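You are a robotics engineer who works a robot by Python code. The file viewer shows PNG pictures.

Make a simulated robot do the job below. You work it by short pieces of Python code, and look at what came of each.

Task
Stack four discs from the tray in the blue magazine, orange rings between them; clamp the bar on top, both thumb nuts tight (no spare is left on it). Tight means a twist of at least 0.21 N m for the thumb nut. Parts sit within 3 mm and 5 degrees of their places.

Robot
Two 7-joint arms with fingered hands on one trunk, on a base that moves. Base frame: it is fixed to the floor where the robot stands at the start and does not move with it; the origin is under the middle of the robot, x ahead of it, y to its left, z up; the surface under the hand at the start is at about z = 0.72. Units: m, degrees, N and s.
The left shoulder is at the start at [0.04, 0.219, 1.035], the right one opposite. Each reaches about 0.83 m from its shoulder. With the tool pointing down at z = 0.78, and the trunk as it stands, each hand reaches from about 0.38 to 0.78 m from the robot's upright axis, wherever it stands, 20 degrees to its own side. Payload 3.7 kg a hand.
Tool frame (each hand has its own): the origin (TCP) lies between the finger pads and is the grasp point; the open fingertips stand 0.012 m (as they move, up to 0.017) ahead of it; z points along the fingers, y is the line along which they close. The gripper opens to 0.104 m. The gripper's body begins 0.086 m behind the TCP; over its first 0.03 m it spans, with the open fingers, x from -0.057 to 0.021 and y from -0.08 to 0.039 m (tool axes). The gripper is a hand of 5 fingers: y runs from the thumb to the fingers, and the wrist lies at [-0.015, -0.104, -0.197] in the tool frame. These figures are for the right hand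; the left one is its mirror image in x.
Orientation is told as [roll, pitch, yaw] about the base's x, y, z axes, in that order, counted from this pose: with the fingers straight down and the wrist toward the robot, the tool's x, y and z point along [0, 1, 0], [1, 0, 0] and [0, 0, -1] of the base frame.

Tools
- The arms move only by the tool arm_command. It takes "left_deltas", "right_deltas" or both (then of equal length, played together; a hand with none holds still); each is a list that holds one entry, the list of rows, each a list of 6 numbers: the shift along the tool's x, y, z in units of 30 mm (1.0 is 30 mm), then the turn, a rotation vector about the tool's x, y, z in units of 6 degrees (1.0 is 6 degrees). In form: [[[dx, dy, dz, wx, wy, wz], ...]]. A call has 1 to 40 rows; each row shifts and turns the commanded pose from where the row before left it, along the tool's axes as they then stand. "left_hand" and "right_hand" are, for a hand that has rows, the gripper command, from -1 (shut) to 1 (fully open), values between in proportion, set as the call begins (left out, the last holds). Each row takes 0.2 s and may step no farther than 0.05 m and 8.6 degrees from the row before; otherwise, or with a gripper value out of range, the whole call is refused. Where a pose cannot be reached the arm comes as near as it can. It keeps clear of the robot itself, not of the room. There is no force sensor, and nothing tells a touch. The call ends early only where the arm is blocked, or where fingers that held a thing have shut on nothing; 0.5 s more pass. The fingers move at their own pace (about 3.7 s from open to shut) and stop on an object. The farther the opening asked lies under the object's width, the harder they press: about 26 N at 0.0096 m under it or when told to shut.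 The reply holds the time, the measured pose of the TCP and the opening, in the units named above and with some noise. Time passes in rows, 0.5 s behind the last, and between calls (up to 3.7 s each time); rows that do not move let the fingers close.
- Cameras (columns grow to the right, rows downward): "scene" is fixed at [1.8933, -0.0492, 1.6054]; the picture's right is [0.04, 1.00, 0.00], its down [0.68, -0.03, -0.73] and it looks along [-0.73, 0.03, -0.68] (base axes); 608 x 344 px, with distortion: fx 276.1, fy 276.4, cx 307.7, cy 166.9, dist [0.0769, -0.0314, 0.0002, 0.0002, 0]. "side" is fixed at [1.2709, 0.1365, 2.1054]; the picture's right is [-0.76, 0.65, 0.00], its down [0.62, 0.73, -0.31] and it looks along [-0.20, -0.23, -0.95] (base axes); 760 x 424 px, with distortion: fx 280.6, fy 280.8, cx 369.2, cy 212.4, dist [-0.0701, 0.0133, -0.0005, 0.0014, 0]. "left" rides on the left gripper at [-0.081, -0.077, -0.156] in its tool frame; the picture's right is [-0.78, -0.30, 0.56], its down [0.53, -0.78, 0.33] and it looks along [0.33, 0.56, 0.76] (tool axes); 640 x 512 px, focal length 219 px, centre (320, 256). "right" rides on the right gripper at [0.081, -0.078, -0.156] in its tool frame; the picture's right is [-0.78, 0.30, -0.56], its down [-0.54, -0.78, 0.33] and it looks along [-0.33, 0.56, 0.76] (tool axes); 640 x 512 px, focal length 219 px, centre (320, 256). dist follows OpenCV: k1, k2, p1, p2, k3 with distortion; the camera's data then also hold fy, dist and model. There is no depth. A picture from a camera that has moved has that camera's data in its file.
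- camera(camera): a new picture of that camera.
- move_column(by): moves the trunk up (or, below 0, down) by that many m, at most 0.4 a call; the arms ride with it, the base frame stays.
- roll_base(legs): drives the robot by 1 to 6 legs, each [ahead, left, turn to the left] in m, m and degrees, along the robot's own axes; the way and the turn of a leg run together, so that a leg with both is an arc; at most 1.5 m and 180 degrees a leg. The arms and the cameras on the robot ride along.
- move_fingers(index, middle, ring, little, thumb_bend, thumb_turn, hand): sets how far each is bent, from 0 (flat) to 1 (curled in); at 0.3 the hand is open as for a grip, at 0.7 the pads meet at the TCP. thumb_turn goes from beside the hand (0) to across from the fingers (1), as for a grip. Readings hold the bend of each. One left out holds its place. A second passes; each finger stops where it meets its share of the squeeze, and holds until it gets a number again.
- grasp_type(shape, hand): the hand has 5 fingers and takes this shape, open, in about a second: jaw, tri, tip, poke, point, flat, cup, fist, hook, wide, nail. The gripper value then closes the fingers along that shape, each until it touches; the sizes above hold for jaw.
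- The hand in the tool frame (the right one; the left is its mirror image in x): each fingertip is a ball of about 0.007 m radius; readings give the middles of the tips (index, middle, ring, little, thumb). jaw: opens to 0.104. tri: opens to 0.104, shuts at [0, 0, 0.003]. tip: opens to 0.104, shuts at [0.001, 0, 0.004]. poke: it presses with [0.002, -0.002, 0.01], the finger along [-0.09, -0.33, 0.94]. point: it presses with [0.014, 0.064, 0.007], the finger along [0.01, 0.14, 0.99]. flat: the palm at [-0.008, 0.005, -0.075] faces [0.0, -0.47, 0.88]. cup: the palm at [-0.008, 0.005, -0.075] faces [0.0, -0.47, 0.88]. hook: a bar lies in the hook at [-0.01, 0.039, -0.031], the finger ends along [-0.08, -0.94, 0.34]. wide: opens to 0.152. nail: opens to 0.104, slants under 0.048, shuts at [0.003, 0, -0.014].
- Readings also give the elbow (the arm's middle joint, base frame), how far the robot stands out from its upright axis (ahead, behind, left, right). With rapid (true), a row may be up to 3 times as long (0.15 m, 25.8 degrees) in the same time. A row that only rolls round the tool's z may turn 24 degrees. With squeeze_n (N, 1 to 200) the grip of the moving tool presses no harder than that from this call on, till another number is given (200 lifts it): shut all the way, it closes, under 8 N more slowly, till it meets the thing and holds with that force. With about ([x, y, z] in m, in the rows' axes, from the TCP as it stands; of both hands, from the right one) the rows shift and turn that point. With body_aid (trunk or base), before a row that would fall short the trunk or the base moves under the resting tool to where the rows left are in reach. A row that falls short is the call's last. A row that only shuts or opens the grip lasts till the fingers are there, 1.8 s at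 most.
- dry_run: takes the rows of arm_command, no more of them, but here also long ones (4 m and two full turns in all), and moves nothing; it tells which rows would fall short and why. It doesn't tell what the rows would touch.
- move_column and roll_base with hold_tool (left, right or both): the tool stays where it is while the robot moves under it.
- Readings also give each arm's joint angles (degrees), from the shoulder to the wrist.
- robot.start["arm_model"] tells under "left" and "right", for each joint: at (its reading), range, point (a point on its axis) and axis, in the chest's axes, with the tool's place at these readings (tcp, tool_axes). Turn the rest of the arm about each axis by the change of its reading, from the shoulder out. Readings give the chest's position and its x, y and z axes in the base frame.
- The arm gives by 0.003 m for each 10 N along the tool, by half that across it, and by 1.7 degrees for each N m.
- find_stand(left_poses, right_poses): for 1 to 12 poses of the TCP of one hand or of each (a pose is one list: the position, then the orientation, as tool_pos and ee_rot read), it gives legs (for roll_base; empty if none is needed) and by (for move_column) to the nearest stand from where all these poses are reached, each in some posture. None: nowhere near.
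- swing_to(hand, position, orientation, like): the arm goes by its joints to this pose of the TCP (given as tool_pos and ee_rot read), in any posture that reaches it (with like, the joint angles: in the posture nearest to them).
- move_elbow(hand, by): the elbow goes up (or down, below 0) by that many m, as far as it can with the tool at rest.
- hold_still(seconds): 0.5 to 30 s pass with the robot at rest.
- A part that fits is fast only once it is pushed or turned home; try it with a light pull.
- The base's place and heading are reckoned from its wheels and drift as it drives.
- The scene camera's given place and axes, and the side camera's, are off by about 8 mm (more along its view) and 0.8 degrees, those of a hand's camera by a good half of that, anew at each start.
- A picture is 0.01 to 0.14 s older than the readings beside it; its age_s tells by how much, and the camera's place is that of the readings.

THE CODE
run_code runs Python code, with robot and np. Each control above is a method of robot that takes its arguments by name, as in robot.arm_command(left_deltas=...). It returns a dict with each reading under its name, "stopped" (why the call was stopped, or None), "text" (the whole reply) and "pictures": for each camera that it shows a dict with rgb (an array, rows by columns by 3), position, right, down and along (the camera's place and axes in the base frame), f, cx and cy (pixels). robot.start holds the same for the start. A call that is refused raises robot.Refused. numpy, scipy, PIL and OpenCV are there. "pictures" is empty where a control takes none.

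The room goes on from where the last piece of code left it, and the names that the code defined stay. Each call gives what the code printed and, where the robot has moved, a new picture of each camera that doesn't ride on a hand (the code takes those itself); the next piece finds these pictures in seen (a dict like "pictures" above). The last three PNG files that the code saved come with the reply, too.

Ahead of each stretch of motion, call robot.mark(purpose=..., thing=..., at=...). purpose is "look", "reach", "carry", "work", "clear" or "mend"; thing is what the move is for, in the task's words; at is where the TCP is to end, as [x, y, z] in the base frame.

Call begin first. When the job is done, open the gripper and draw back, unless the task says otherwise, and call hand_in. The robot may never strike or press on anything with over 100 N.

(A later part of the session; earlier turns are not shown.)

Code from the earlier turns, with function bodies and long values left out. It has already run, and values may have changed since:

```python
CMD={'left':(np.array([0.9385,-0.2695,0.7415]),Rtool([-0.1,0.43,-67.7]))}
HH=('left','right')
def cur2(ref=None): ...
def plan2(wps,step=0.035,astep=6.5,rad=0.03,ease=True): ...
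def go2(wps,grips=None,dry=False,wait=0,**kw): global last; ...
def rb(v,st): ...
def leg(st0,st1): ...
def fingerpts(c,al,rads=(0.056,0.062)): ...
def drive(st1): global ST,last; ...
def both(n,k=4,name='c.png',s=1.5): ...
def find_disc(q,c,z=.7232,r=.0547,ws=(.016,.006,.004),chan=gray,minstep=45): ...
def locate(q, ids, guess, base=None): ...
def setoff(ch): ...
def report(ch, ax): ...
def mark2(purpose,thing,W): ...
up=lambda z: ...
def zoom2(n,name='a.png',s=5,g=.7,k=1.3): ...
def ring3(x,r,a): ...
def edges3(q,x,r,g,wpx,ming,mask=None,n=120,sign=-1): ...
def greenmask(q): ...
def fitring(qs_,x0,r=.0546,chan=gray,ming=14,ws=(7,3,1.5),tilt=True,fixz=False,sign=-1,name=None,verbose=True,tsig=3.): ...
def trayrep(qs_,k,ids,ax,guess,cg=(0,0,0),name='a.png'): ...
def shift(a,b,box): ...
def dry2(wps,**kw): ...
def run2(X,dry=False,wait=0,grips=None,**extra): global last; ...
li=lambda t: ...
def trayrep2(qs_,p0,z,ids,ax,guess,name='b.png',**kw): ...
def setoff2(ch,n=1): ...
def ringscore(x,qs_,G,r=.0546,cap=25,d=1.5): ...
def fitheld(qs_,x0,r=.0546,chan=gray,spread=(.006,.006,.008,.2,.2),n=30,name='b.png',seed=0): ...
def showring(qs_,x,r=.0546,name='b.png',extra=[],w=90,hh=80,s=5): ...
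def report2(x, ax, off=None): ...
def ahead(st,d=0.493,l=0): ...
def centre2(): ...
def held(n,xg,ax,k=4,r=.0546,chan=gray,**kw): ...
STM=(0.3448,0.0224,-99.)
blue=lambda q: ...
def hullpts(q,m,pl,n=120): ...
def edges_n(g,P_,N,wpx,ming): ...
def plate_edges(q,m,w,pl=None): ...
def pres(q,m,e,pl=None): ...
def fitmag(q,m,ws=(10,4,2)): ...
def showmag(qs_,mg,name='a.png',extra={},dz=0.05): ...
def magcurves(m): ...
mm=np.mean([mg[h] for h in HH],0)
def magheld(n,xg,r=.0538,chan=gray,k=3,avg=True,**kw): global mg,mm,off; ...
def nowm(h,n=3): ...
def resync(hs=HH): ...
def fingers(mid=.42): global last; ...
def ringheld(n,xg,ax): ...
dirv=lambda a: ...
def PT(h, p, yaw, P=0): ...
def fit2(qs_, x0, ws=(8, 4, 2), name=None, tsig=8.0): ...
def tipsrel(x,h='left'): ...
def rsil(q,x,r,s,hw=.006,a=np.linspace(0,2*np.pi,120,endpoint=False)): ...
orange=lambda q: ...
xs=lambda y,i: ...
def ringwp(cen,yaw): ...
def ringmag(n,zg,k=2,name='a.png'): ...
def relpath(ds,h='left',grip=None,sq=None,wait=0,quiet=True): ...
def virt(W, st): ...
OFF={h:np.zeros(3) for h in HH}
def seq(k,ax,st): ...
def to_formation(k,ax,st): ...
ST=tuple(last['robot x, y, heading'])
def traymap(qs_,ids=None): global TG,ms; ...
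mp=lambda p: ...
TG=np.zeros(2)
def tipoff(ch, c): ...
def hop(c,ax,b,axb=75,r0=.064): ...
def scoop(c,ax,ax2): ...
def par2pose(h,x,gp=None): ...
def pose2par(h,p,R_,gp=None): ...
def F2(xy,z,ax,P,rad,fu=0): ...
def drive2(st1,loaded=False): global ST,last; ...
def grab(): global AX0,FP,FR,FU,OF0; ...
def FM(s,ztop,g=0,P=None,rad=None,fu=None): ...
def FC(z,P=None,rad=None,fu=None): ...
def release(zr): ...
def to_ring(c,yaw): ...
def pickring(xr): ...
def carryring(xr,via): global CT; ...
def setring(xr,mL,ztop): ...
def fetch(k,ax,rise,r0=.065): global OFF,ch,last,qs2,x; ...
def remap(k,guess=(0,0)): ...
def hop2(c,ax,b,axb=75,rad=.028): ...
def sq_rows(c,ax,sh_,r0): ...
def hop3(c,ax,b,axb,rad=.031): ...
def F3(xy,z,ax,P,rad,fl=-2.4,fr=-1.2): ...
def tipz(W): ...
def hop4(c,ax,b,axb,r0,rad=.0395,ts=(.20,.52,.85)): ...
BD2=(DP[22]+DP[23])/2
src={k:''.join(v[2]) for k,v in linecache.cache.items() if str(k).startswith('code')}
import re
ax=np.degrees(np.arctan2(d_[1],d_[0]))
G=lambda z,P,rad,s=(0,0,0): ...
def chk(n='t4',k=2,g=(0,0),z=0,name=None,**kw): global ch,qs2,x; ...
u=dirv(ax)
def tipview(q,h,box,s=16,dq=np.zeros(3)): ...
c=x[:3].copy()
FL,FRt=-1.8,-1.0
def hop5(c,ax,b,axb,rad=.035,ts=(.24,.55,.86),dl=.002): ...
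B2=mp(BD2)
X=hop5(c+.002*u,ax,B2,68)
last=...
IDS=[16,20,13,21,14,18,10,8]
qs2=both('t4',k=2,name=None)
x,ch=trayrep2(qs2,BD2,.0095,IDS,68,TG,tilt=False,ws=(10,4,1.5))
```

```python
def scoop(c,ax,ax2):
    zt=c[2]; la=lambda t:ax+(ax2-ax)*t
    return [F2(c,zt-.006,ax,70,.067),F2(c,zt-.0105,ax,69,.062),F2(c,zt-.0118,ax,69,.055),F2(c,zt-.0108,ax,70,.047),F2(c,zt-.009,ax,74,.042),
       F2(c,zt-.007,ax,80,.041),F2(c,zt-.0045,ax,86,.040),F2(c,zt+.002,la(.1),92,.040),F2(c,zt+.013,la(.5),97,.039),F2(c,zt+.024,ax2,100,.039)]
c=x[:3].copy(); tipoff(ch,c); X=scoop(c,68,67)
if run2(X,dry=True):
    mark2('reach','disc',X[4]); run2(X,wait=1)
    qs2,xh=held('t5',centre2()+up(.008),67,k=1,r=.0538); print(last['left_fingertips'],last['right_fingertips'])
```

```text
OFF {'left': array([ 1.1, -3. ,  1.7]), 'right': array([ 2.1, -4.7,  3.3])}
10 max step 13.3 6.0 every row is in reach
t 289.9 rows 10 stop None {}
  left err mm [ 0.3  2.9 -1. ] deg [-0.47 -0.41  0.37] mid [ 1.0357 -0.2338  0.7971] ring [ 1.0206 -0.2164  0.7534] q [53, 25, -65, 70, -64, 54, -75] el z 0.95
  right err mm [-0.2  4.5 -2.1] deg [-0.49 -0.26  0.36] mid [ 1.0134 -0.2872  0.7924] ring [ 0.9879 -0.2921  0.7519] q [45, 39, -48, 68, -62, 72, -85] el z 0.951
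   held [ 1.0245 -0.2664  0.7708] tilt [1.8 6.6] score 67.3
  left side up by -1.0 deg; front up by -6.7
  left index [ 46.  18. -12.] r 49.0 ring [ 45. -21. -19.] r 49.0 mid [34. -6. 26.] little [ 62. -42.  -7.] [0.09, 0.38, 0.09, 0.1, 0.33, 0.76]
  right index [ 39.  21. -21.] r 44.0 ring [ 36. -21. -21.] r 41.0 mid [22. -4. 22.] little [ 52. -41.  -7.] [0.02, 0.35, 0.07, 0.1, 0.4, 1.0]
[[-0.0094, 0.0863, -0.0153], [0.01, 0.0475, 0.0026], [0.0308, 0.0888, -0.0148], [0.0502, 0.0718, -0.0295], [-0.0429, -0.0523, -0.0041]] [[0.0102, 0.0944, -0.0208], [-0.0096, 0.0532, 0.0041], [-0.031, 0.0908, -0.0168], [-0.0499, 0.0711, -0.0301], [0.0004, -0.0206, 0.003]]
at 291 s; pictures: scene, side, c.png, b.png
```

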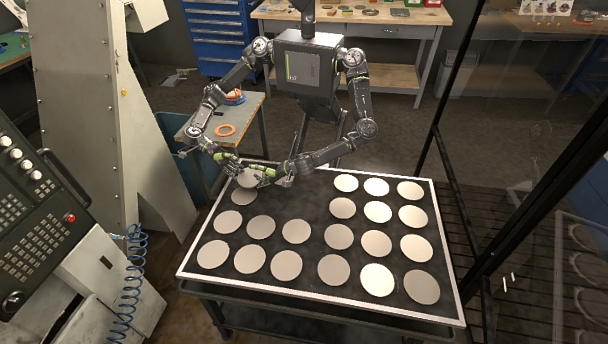

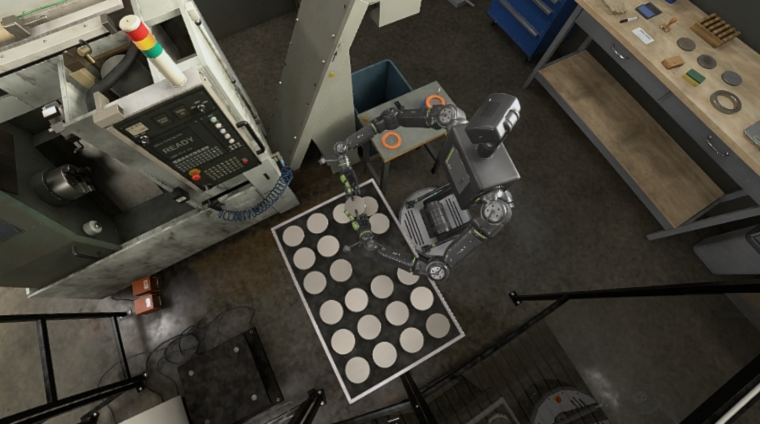

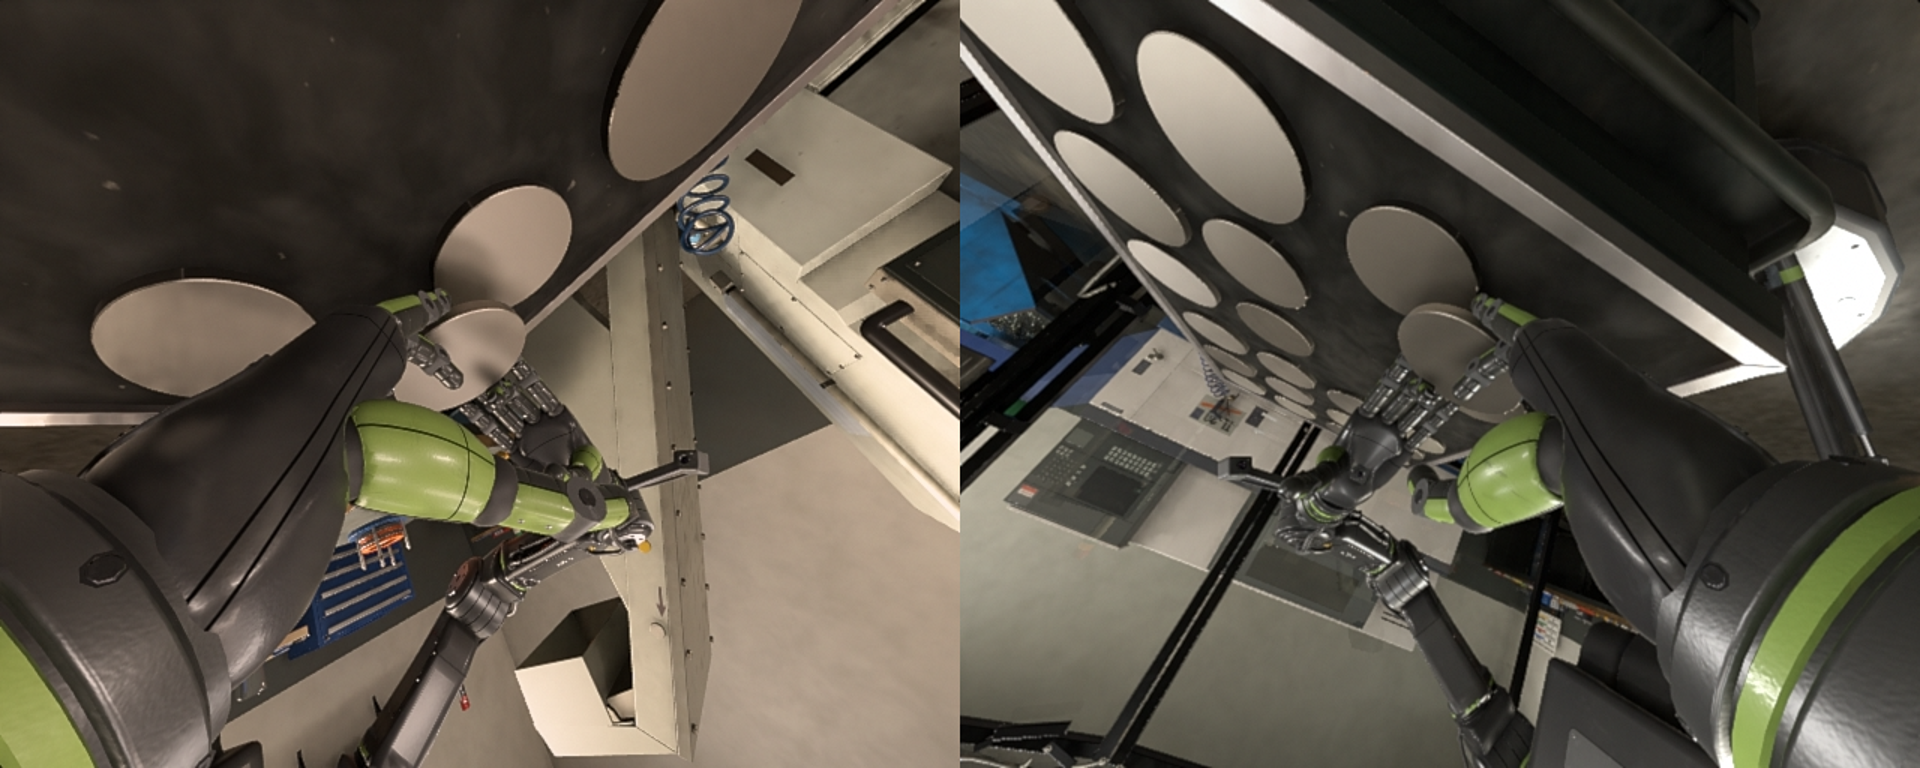

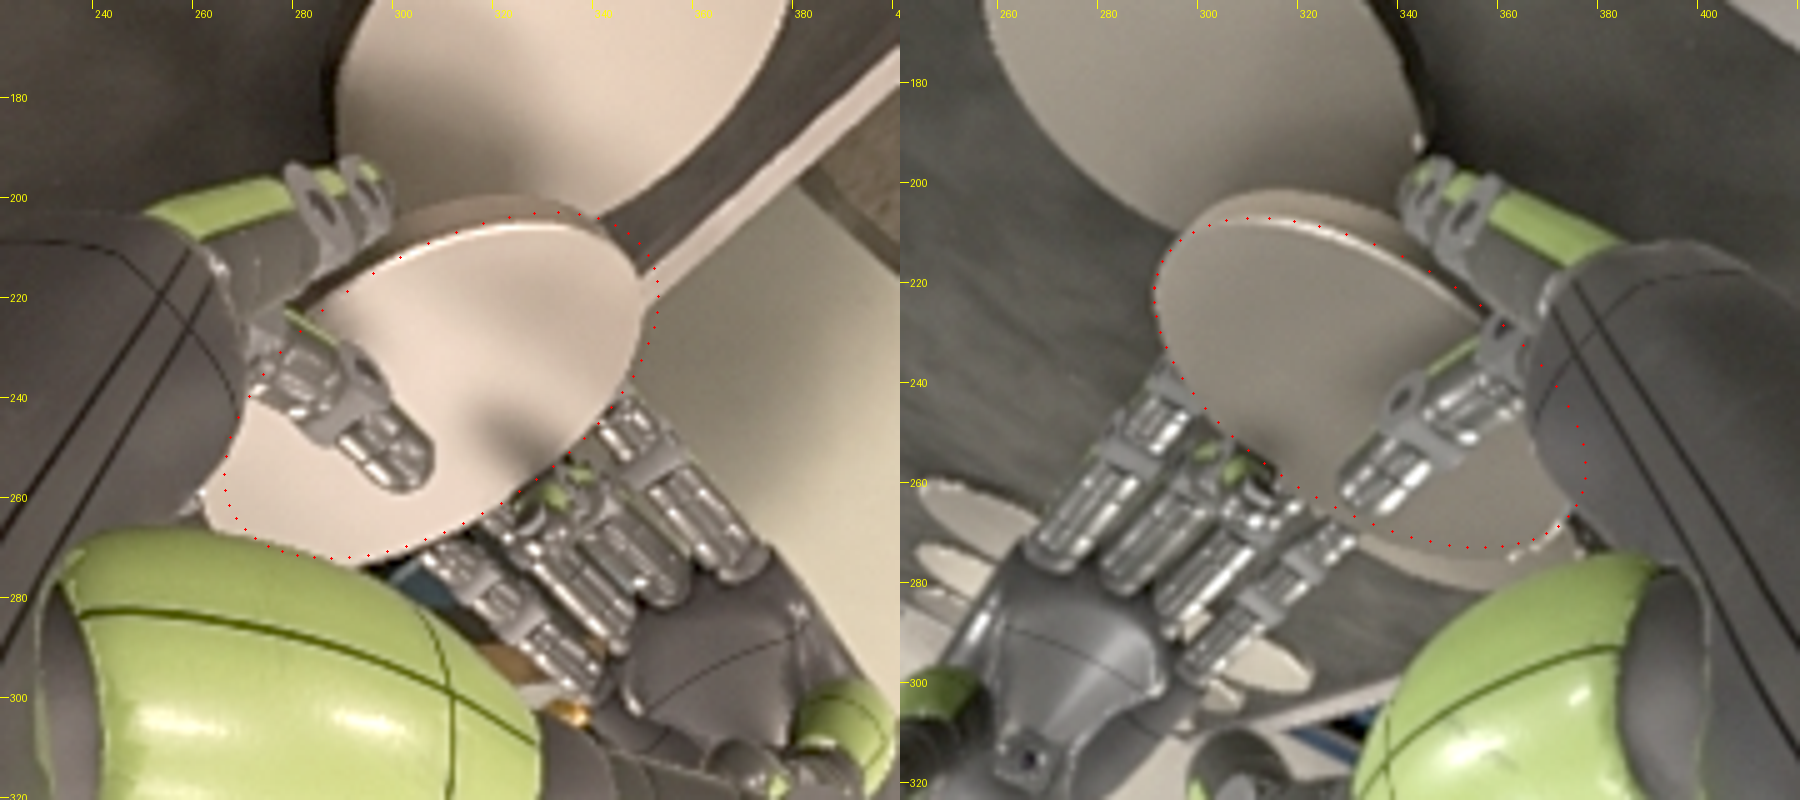

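```python
robot.mark(purpose='carry',thing='disc',at=[float(v) for v in CMD['left'][0]])
last=robot.move_fingers(index=0.10,hand='right'); print(last['time'],last['left_bend'],last['right_bend'])
qs2,xh=held('t6',np.r_[xh[:3],xh[3:]*.6],67,k=1,r=.0538); print(last['left_fingertips'],last['right_fingertips'],centre2())
for i in range(107,112): print('---',i); print(re.sub(r'(?ms)^def .*?(?=^\S)','',src['code%d'%i]+'\n#'))
```

```text
292.3 [0.02, 0.38, 0.1, 0.1, 0.33, 0.76] [0.05, 0.4, 0.12, 0.1, 0.41, 1.0]
   held [ 1.0229 -0.2604  0.7737] tilt [-0.3  5.5] score 88.9
  left side up by -2.5 deg; front up by -4.9
  left index [ 46.  26. -20.] r 53.0 ring [ 40. -20. -18.] r 45.0 mid [27. -2. 25.] little [ 57. -39.  -7.] [0.02, 0.38, 0.1, 0.1, 0.33, 0.76]
  right index [ 40.  22. -22.] r 46.0 ring [ 36. -18. -19.] r 40.0 mid [27.  1. 25.] little [ 57. -39. -10.] [0.05, 0.4, 0.12, 0.1, 0.41, 1.0]
[[-0.0137, 0.0915, -0.0204], [0.0112, 0.0474, 0.0034], [0.0326, 0.086, -0.0142], [0.0502, 0.0718, -0.0295], [-0.0429, -0.0523, -0.0041]] [[0.0104, 0.091, -0.0172], [-0.0065, 0.0456, 0.0056], [-0.0298, 0.0854, -0.0116], [-0.0499, 0.0711, -0.0301], [0.0001, -0.0198, 0.0025]] [ 1.0235 -0.2648  0.7591]
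--- 107
W=F2(ahead(ST),0.862,ST[2]+87.2,100,.038,7); print(cur2().round(3)); print(pose2par('left',*par2pose('left',W[:6])).round(3))
for h,k in zip(HH,(0,6)):
    p,R_=par2pose(h,W[k:k+6]); print((p+np.array(last[h+'_fingertips'])[[0,2]]@R_.T)[:,2])
d0=xh[:3]-centre2(); X=plan2([W],step=0.025); axc=W[3]
if run2(X,dry=True):
    mark2('carry','disc',W); run2(X)
    qs2,xh=held('t7',centre2()+d0,axc,k=1,r=.0538)
#
--- 108
robot.mark(purpose='carry',thing='disc',at=[0.31,-0.47,0.95])
Rz,t=drive2(STM,loaded=True)
xg=np.r_[Rz@xh[:3]+t,(Rz@np.r_[xh[3:],0])[:2]]; print(cur2().round(4))
xh,xa=magheld('m8',xg,k=1,avg=False)
#
--- 109
grab(); dd=xh[:3]-centre2(); print(dd); OFF['left'][2]-=.0006; OFF['right'][2]+=.0006
X=list(plan2([FM(.012,.118,5)],step=.016,ease=False))+[FM(.012,.107,5),FM(.012,.099,5),FM(.012,.0935,5),FM(.008,.093,3),FM(.003,.093,1),FM(0,.0925,0)]
if run2(X,dry=True):
    mark2('carry','disc',X[-1]); run2(X)
    xh,xa=magheld('m9',mm+up(.0925),k=1,avg=False)
#
--- 110
cc=centre2()-0.6*(xh[:3]-mm)*[1,1,0]; zoff=xh[2]-centre2()[2]; FU=5.5
X=[FC(z-zoff) for z in(.091,.086,.081,.075,.068)]
run2(X); xh,xa=magheld('m10',mm+up(.068),k=1,avg=False)
ok=abs(xh[2]-mm[2]-.068)<.005 and np.degrees(np.hypot(*xh[3:]))<9 and np.linalg.norm((xh[:3]-mm)[:2])<.003; print(ok)
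if ok:
    X=[FC(z) for z in(.043,.035,.030,.0285)]
    if run2(X,dry=True):
        run2(X); xh,xa=magheld('m11',mm+up(.046),k=1,avg=False)
#
--- 111
cc=cc-0.0012*dirv(AXM)
X=release(.0194); X+=[FC(z,75,FR+.032,FU*(1-t)) for z,t in((.04,.1),(.07,.4),(.10,.8),(.122,1))]
if run2(X,dry=True):
    mark2('clear','disc',X[-1]); run2(X); xh,xa=magheld('m12',np.r_[mm+up(.029),0,0],k=2,avg=False,spread=(.002,.002,.004,.06,.06))
#
at 292 s; pictures: scene, side, c.png, b.png
```

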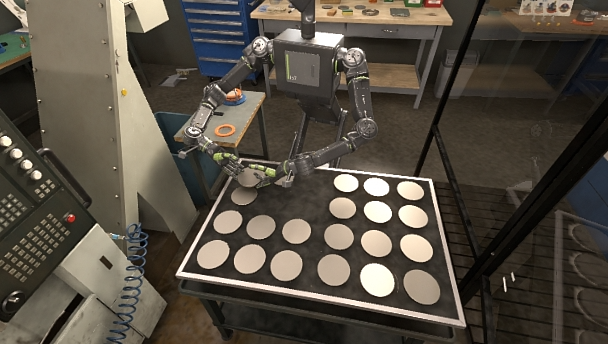

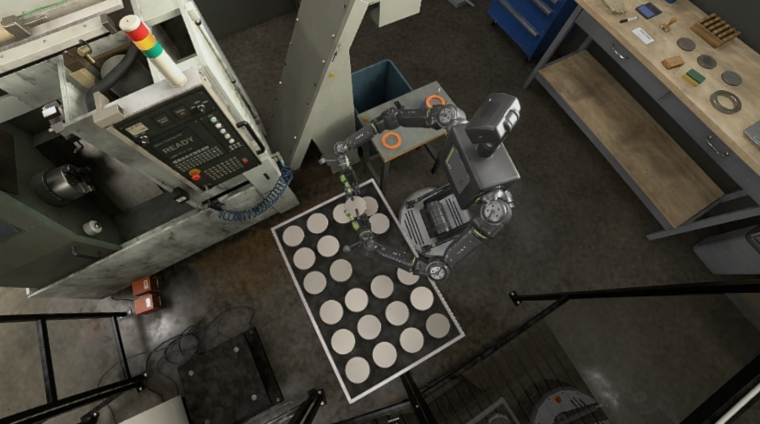

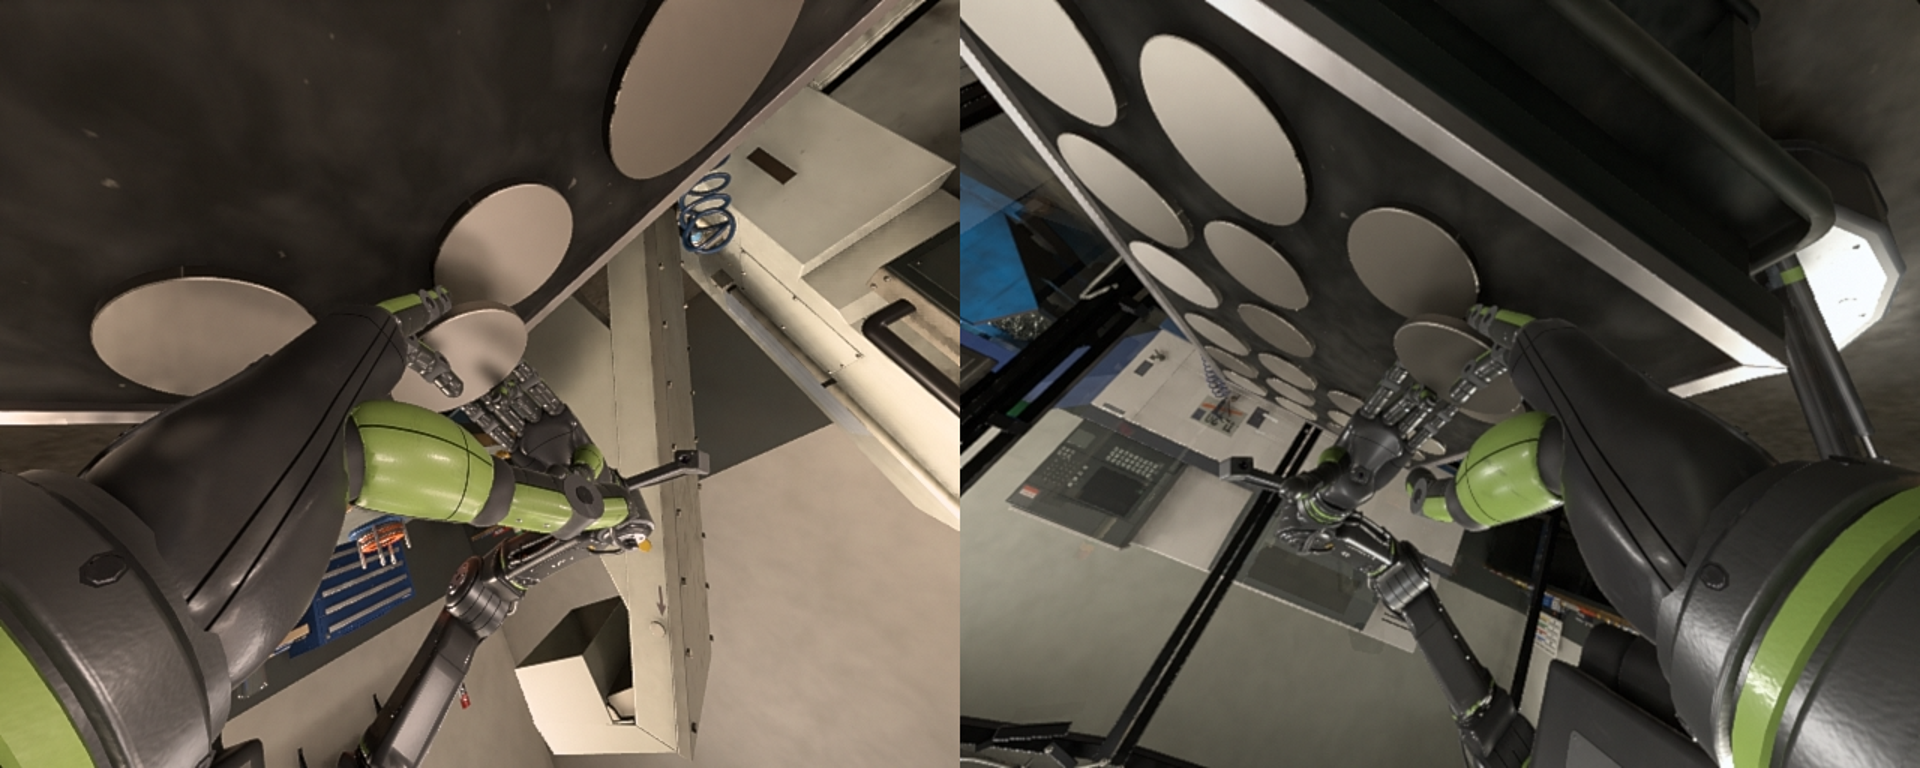

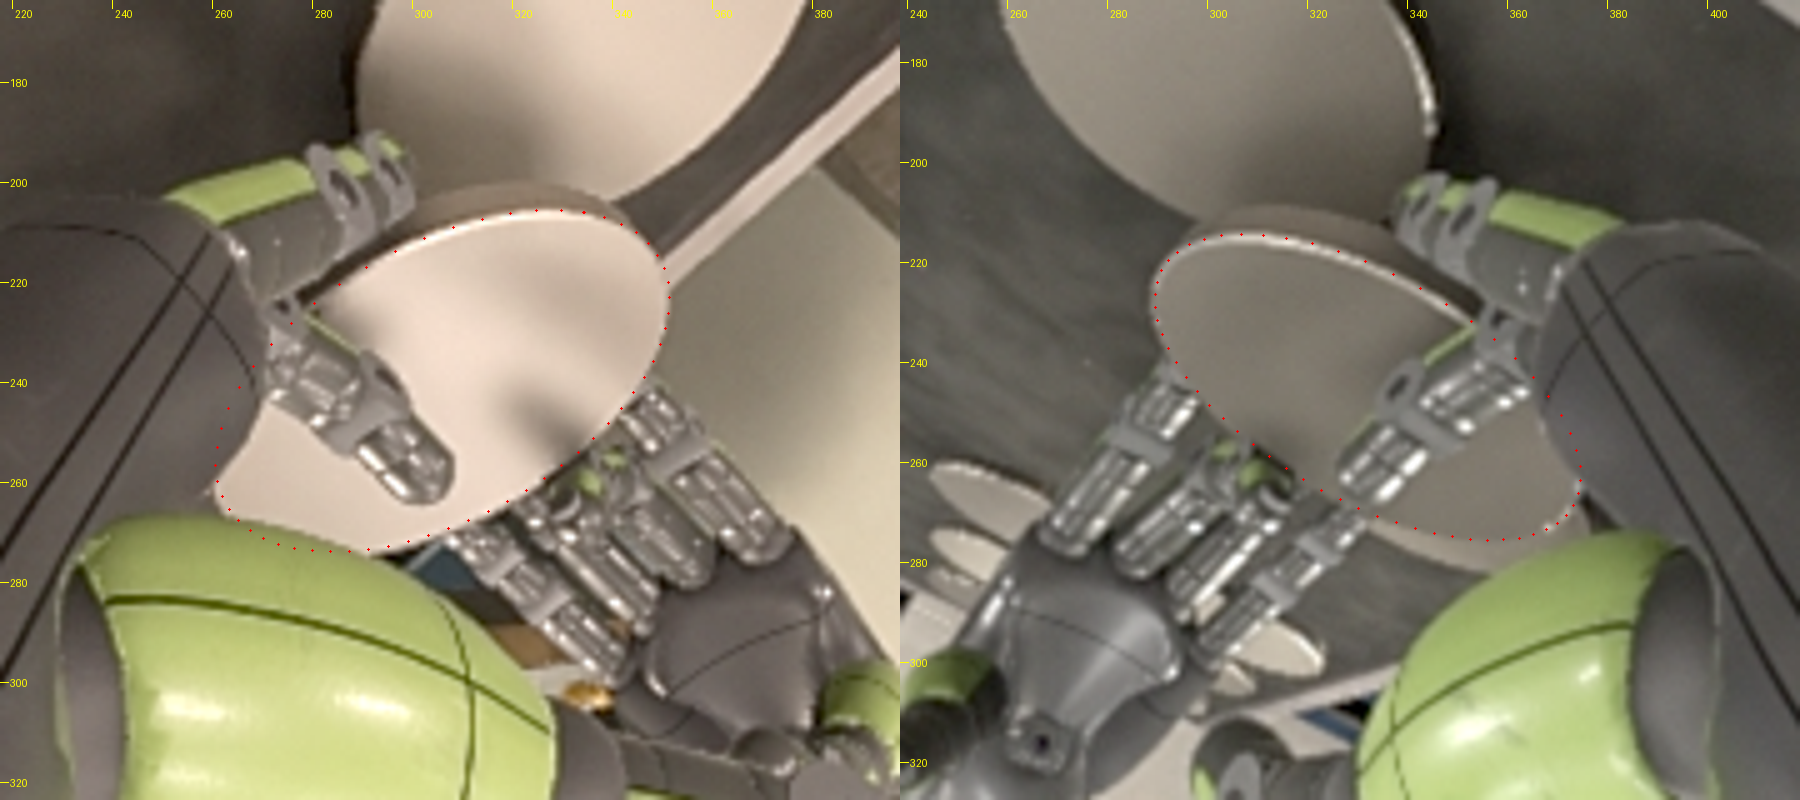

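```python
d0=xh[:3]-centre2(); OFF['left'][2]+=.002; OFF['right'][2]-=.002
W=F2(ahead(ST),0.858,ST[2]+87.2,100,.039,5); X=plan2([W],step=0.025); axc=W[3]
if run2(X,dry=True):
    mark2('carry','disc',W); run2(X)
    qs2,xh=held('t7',centre2()+d0,axc,k=1,r=.0538)
    if np.degrees(np.hypot(*xh[3:]))<8 and np.linalg.norm(xh[:3]-centre2()-d0)<.006:
        robot.mark(purpose='carry',thing='disc',at=[0.31,-0.47,0.95])
        Rz,t=drive2(STM,loaded=True)
        xg=np.r_[Rz@xh[:3]+t,(Rz@np.r_[xh[3:],0])[:2]]; print(cur2().round(4))
        xh,xa=magheld('m8',xg,k=1,avg=False); print(mm)
```

```text
7 max step 23.1 0.9 every row is in reach
t 294.2 rows 7 stop None {}
  left err mm [ 1.   6.1 -1.1] deg [-0.22 -0.43  0.27] mid [ 1.0381 -0.1407  0.9005] ring [ 1.0285 -0.1243  0.8581] q [56, 44, -59, 91, -60, 59, -70] el z 0.9944
  right err mm [-2.1  6.7 -2.2] deg [ 0.01 -0.2   0.47] mid [ 1.016  -0.1947  0.9001] ring [ 0.9923 -0.1953  0.858 ] q [48, 43, -49, 97, -70, 58, -60] el z 0.9651
   held [ 1.0253 -0.1714  0.8723] tilt [-1.8  3.8] score 86.7
  left side up by -3.2 deg; front up by -2.7
  left index [ 50.  29. -14.] r 58.0 ring [ 45. -16. -12.] r 48.0 mid [32. -3. 30.] little [ 61. -38.  -3.] [0.02, 0.38, 0.1, 0.1, 0.33, 0.76]
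  right index [ 38.  22. -20.] r 44.0 ring [ 35. -19. -17.] r 40.0 mid [27.  0. 26.] little [ 55. -39. -12.] [0.05, 0.4, 0.12, 0.1, 0.41, 1.0]
t 298.4 leg [ -0.127  -0.208 -76.8  ] at (0.3491, 0.0265, -99.7) None None
  left err mm [-2.1 -0.2  0.9] deg [ 0.08 -0.29  0.37] mid [ 0.2964 -0.4637  0.9013] ring [ 0.3096 -0.4475  0.8571] q [56, 44, -59, 91, -60, 59, -70] el z 0.993
  right err mm [-0.8 -2.   1.3] deg [ 0.15 -0.24  0.52] mid [ 0.2406 -0.4546  0.9015] ring [ 0.2346 -0.4318  0.8593] q [48, 43, -49, 97, -70, 58, -60] el z 0.9653
[  0.3077  -0.4696   0.8605 -12.5     99.8272  -5.       0.23    -0.45     0.8572 167.5     99.9883   5.    ]
   mag [ 0.2769 -0.465   0.7364] 75 0.15
   mag [ 0.2758 -0.4662  0.7359] 76 0.13
   held [ 0.2677 -0.4597  0.8759] tilt [5.2 0.2] score 134.0
  part - mag (A,D,z) [ -4.   -9.7 139.8] cmd centre - mag [ -3.1  -9.  122.7]
  left side up by -1.4 deg; front up by -5.0
  left index [ 47.  32. -19.] r 57.0 ring [ 38. -19. -20.] r 43.0 mid [28. -4. 26.] little [ 57. -37. -10.] [0.0, 0.38, 0.1, 0.1, 0.33, 0.77]
  right index [ 41.  22. -21.] r 47.0 ring [ 38. -19. -19.] r 42.0 mid [28. -2. 25.] little [ 58. -40. -14.] [0.04, 0.4, 0.13, 0.1, 0.41, 1.0]
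[ 0.2764 -0.4656  0.7361]
at 298 s; pictures: scene, side, b.png, c.png, a.png
```

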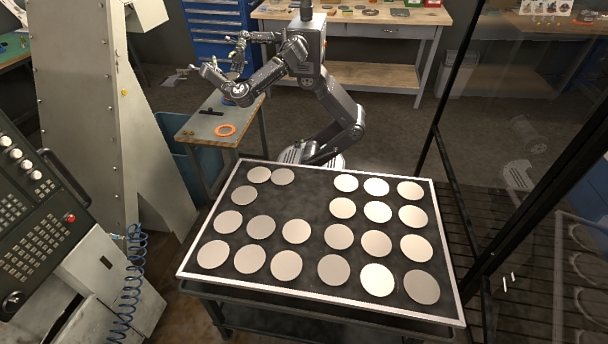

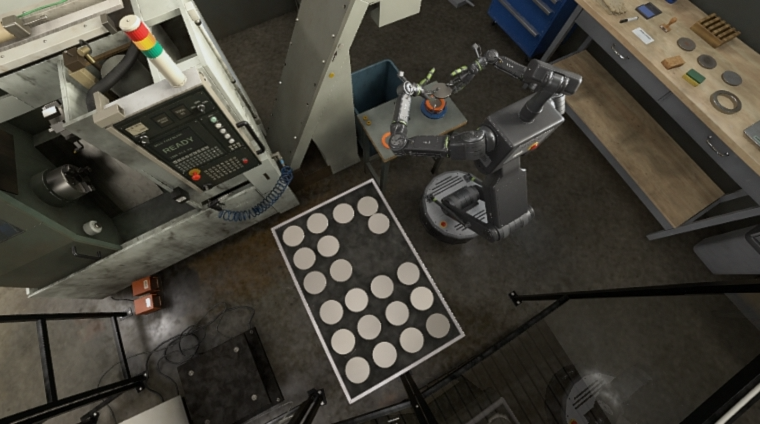

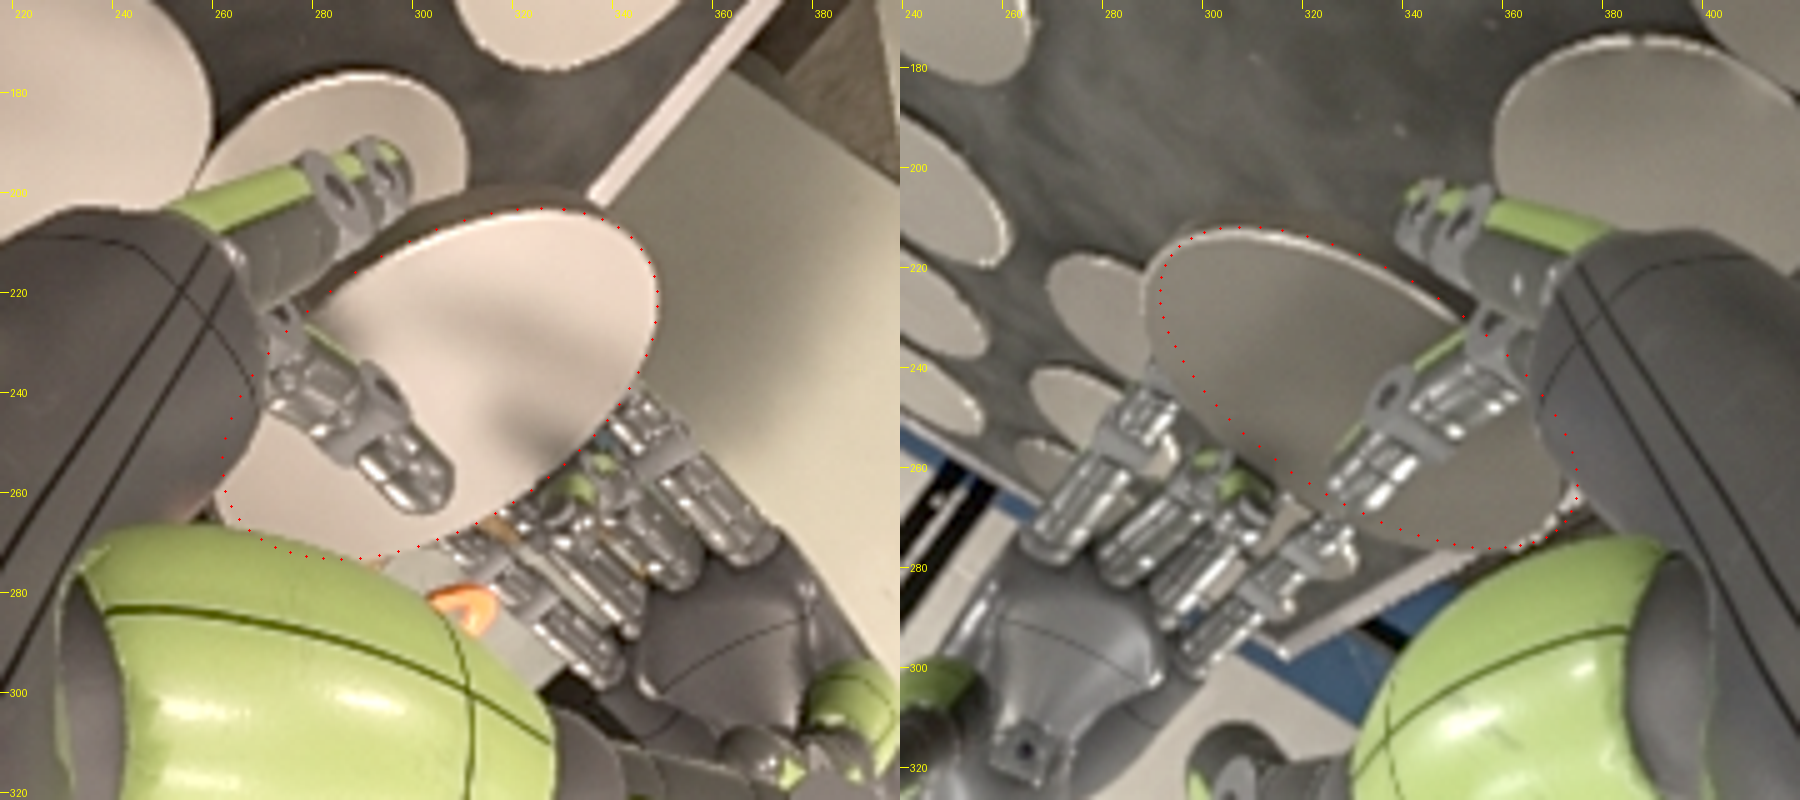

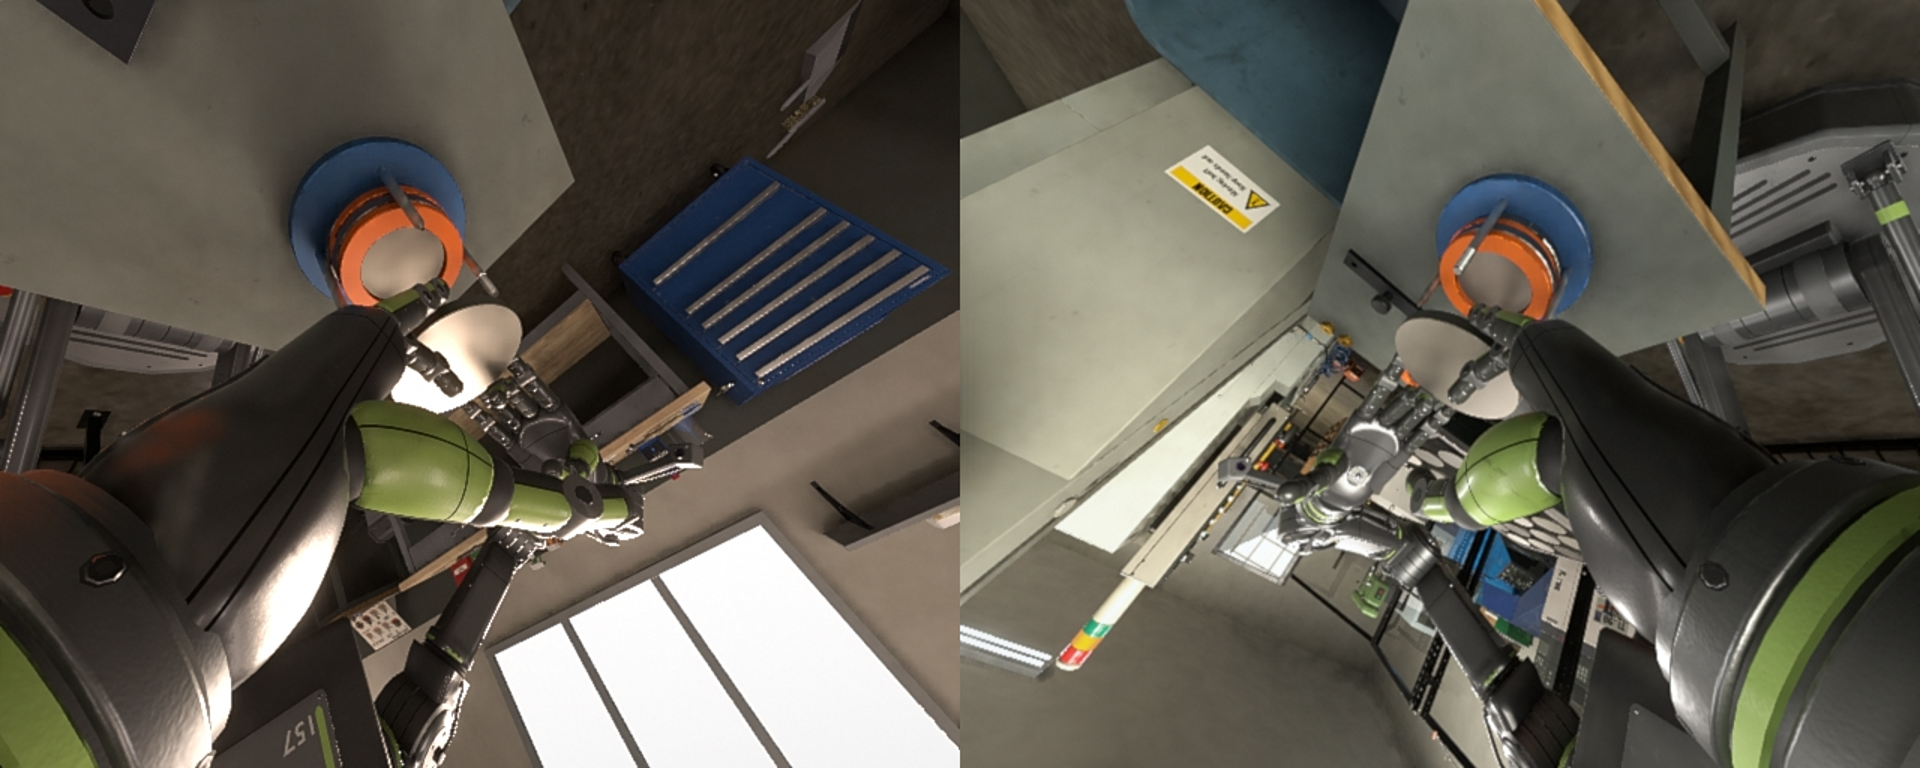

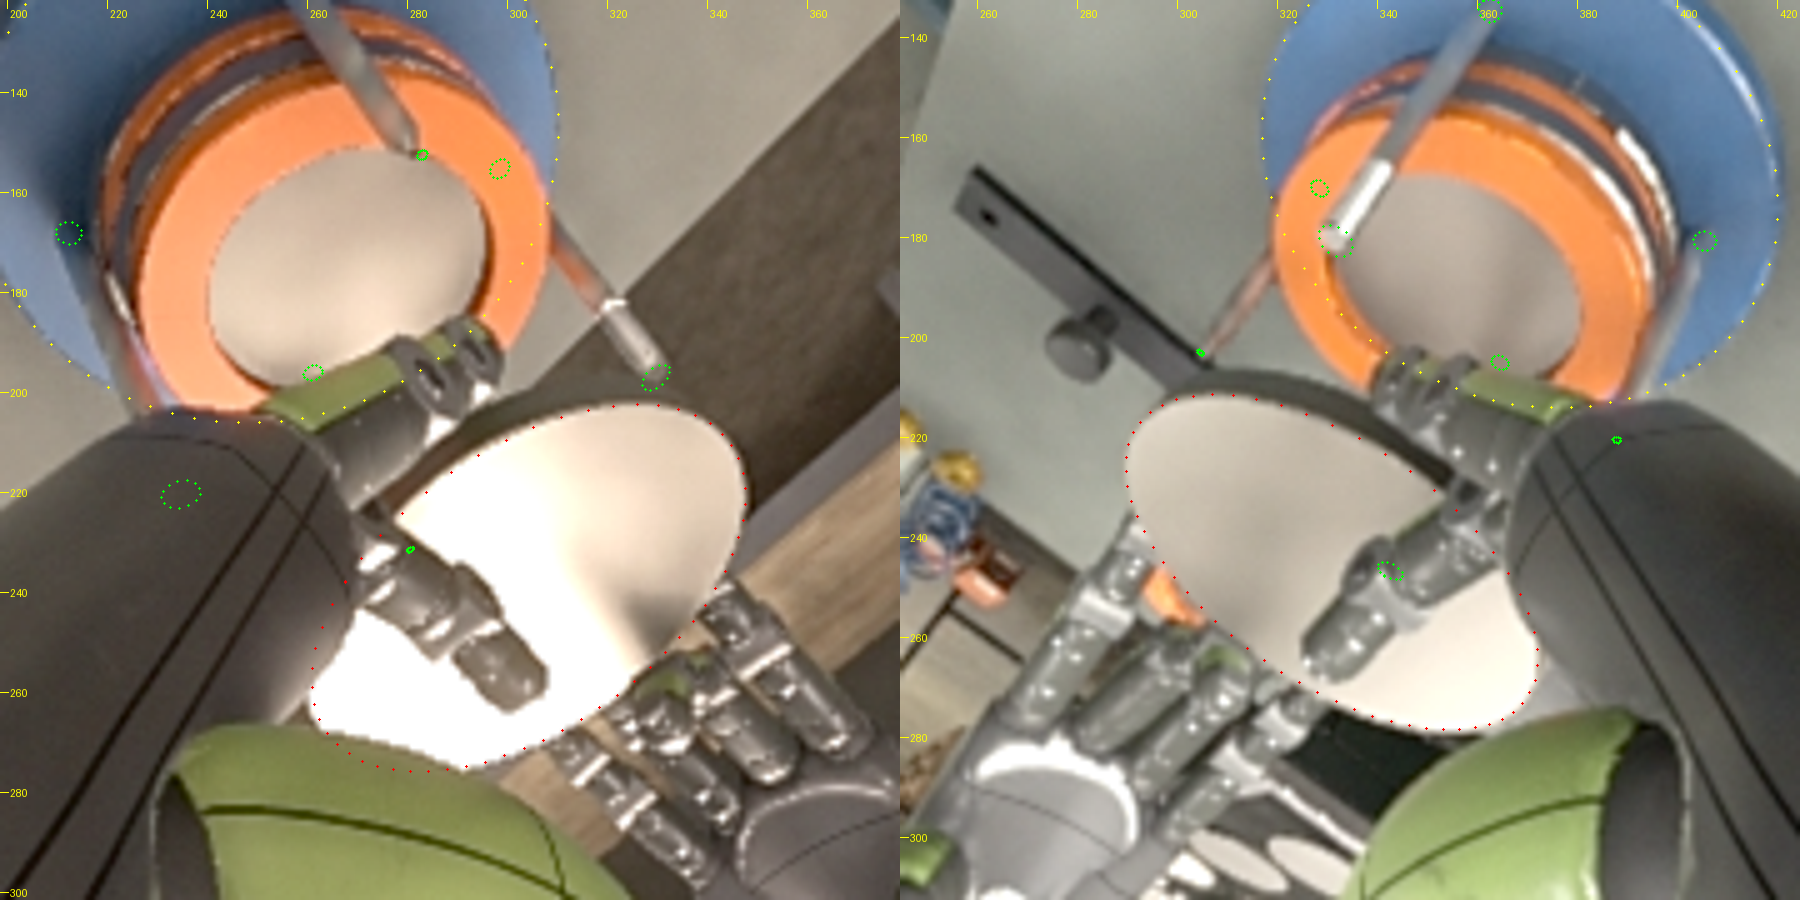

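```python
print(last['left_fingertips'])
last=robot.move_fingers(index=0.11,hand='left'); print(last['time'],last['left_fingertips'],last['right_fingertips'])
xh,xa=magheld('m8',np.r_[xh[:3],xh[3:]*.5],k=1,avg=False)
```

```text
[[-0.016, 0.0948, -0.0226], [0.0112, 0.0474, 0.0034], [0.0338, 0.0874, -0.0133], [0.0502, 0.0718, -0.0295], [-0.0429, -0.0523, -0.0041]]
299.6 [[-0.0075, 0.0863, -0.0144], [0.01, 0.0485, 0.004], [0.033, 0.0854, -0.0134], [0.0502, 0.0718, -0.0295], [-0.0429, -0.0523, -0.0041]] [[0.011, 0.09, -0.0171], [-0.0063, 0.0452, 0.0056], [-0.0314, 0.0857, -0.0143], [-0.0499, 0.0711, -0.0301], [0.0001, -0.0198, 0.0025]]
   mag [ 0.276  -0.4667  0.7361] 74 0.14
   mag [ 0.2744 -0.4672  0.7356] 77 0.21
   held [ 0.264  -0.4556  0.8754] tilt [-5.6  0.4] score 130.4
  part - mag (A,D,z) [ -3.1 -15.6 139.6] cmd centre - mag [ -1.3  -9.4 123. ]
  left side up by 0.8 deg; front up by 5.6
  left index [ 45.  25. -19.] r 51.0 ring [ 44. -16. -18.] r 46.0 mid [33.  7. 22.] little [ 62. -33.  -7.] [0.08, 0.38, 0.11, 0.1, 0.33, 0.74]
  right index [ 40.  24. -24.] r 47.0 ring [ 38. -19. -18.] r 43.0 mid [25.  7. 24.] little [ 56. -37.  -6.] [0.05, 0.4, 0.11, 0.1, 0.41, 1.0]
at 300 s; pictures: scene, side, c.png, a.png
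```

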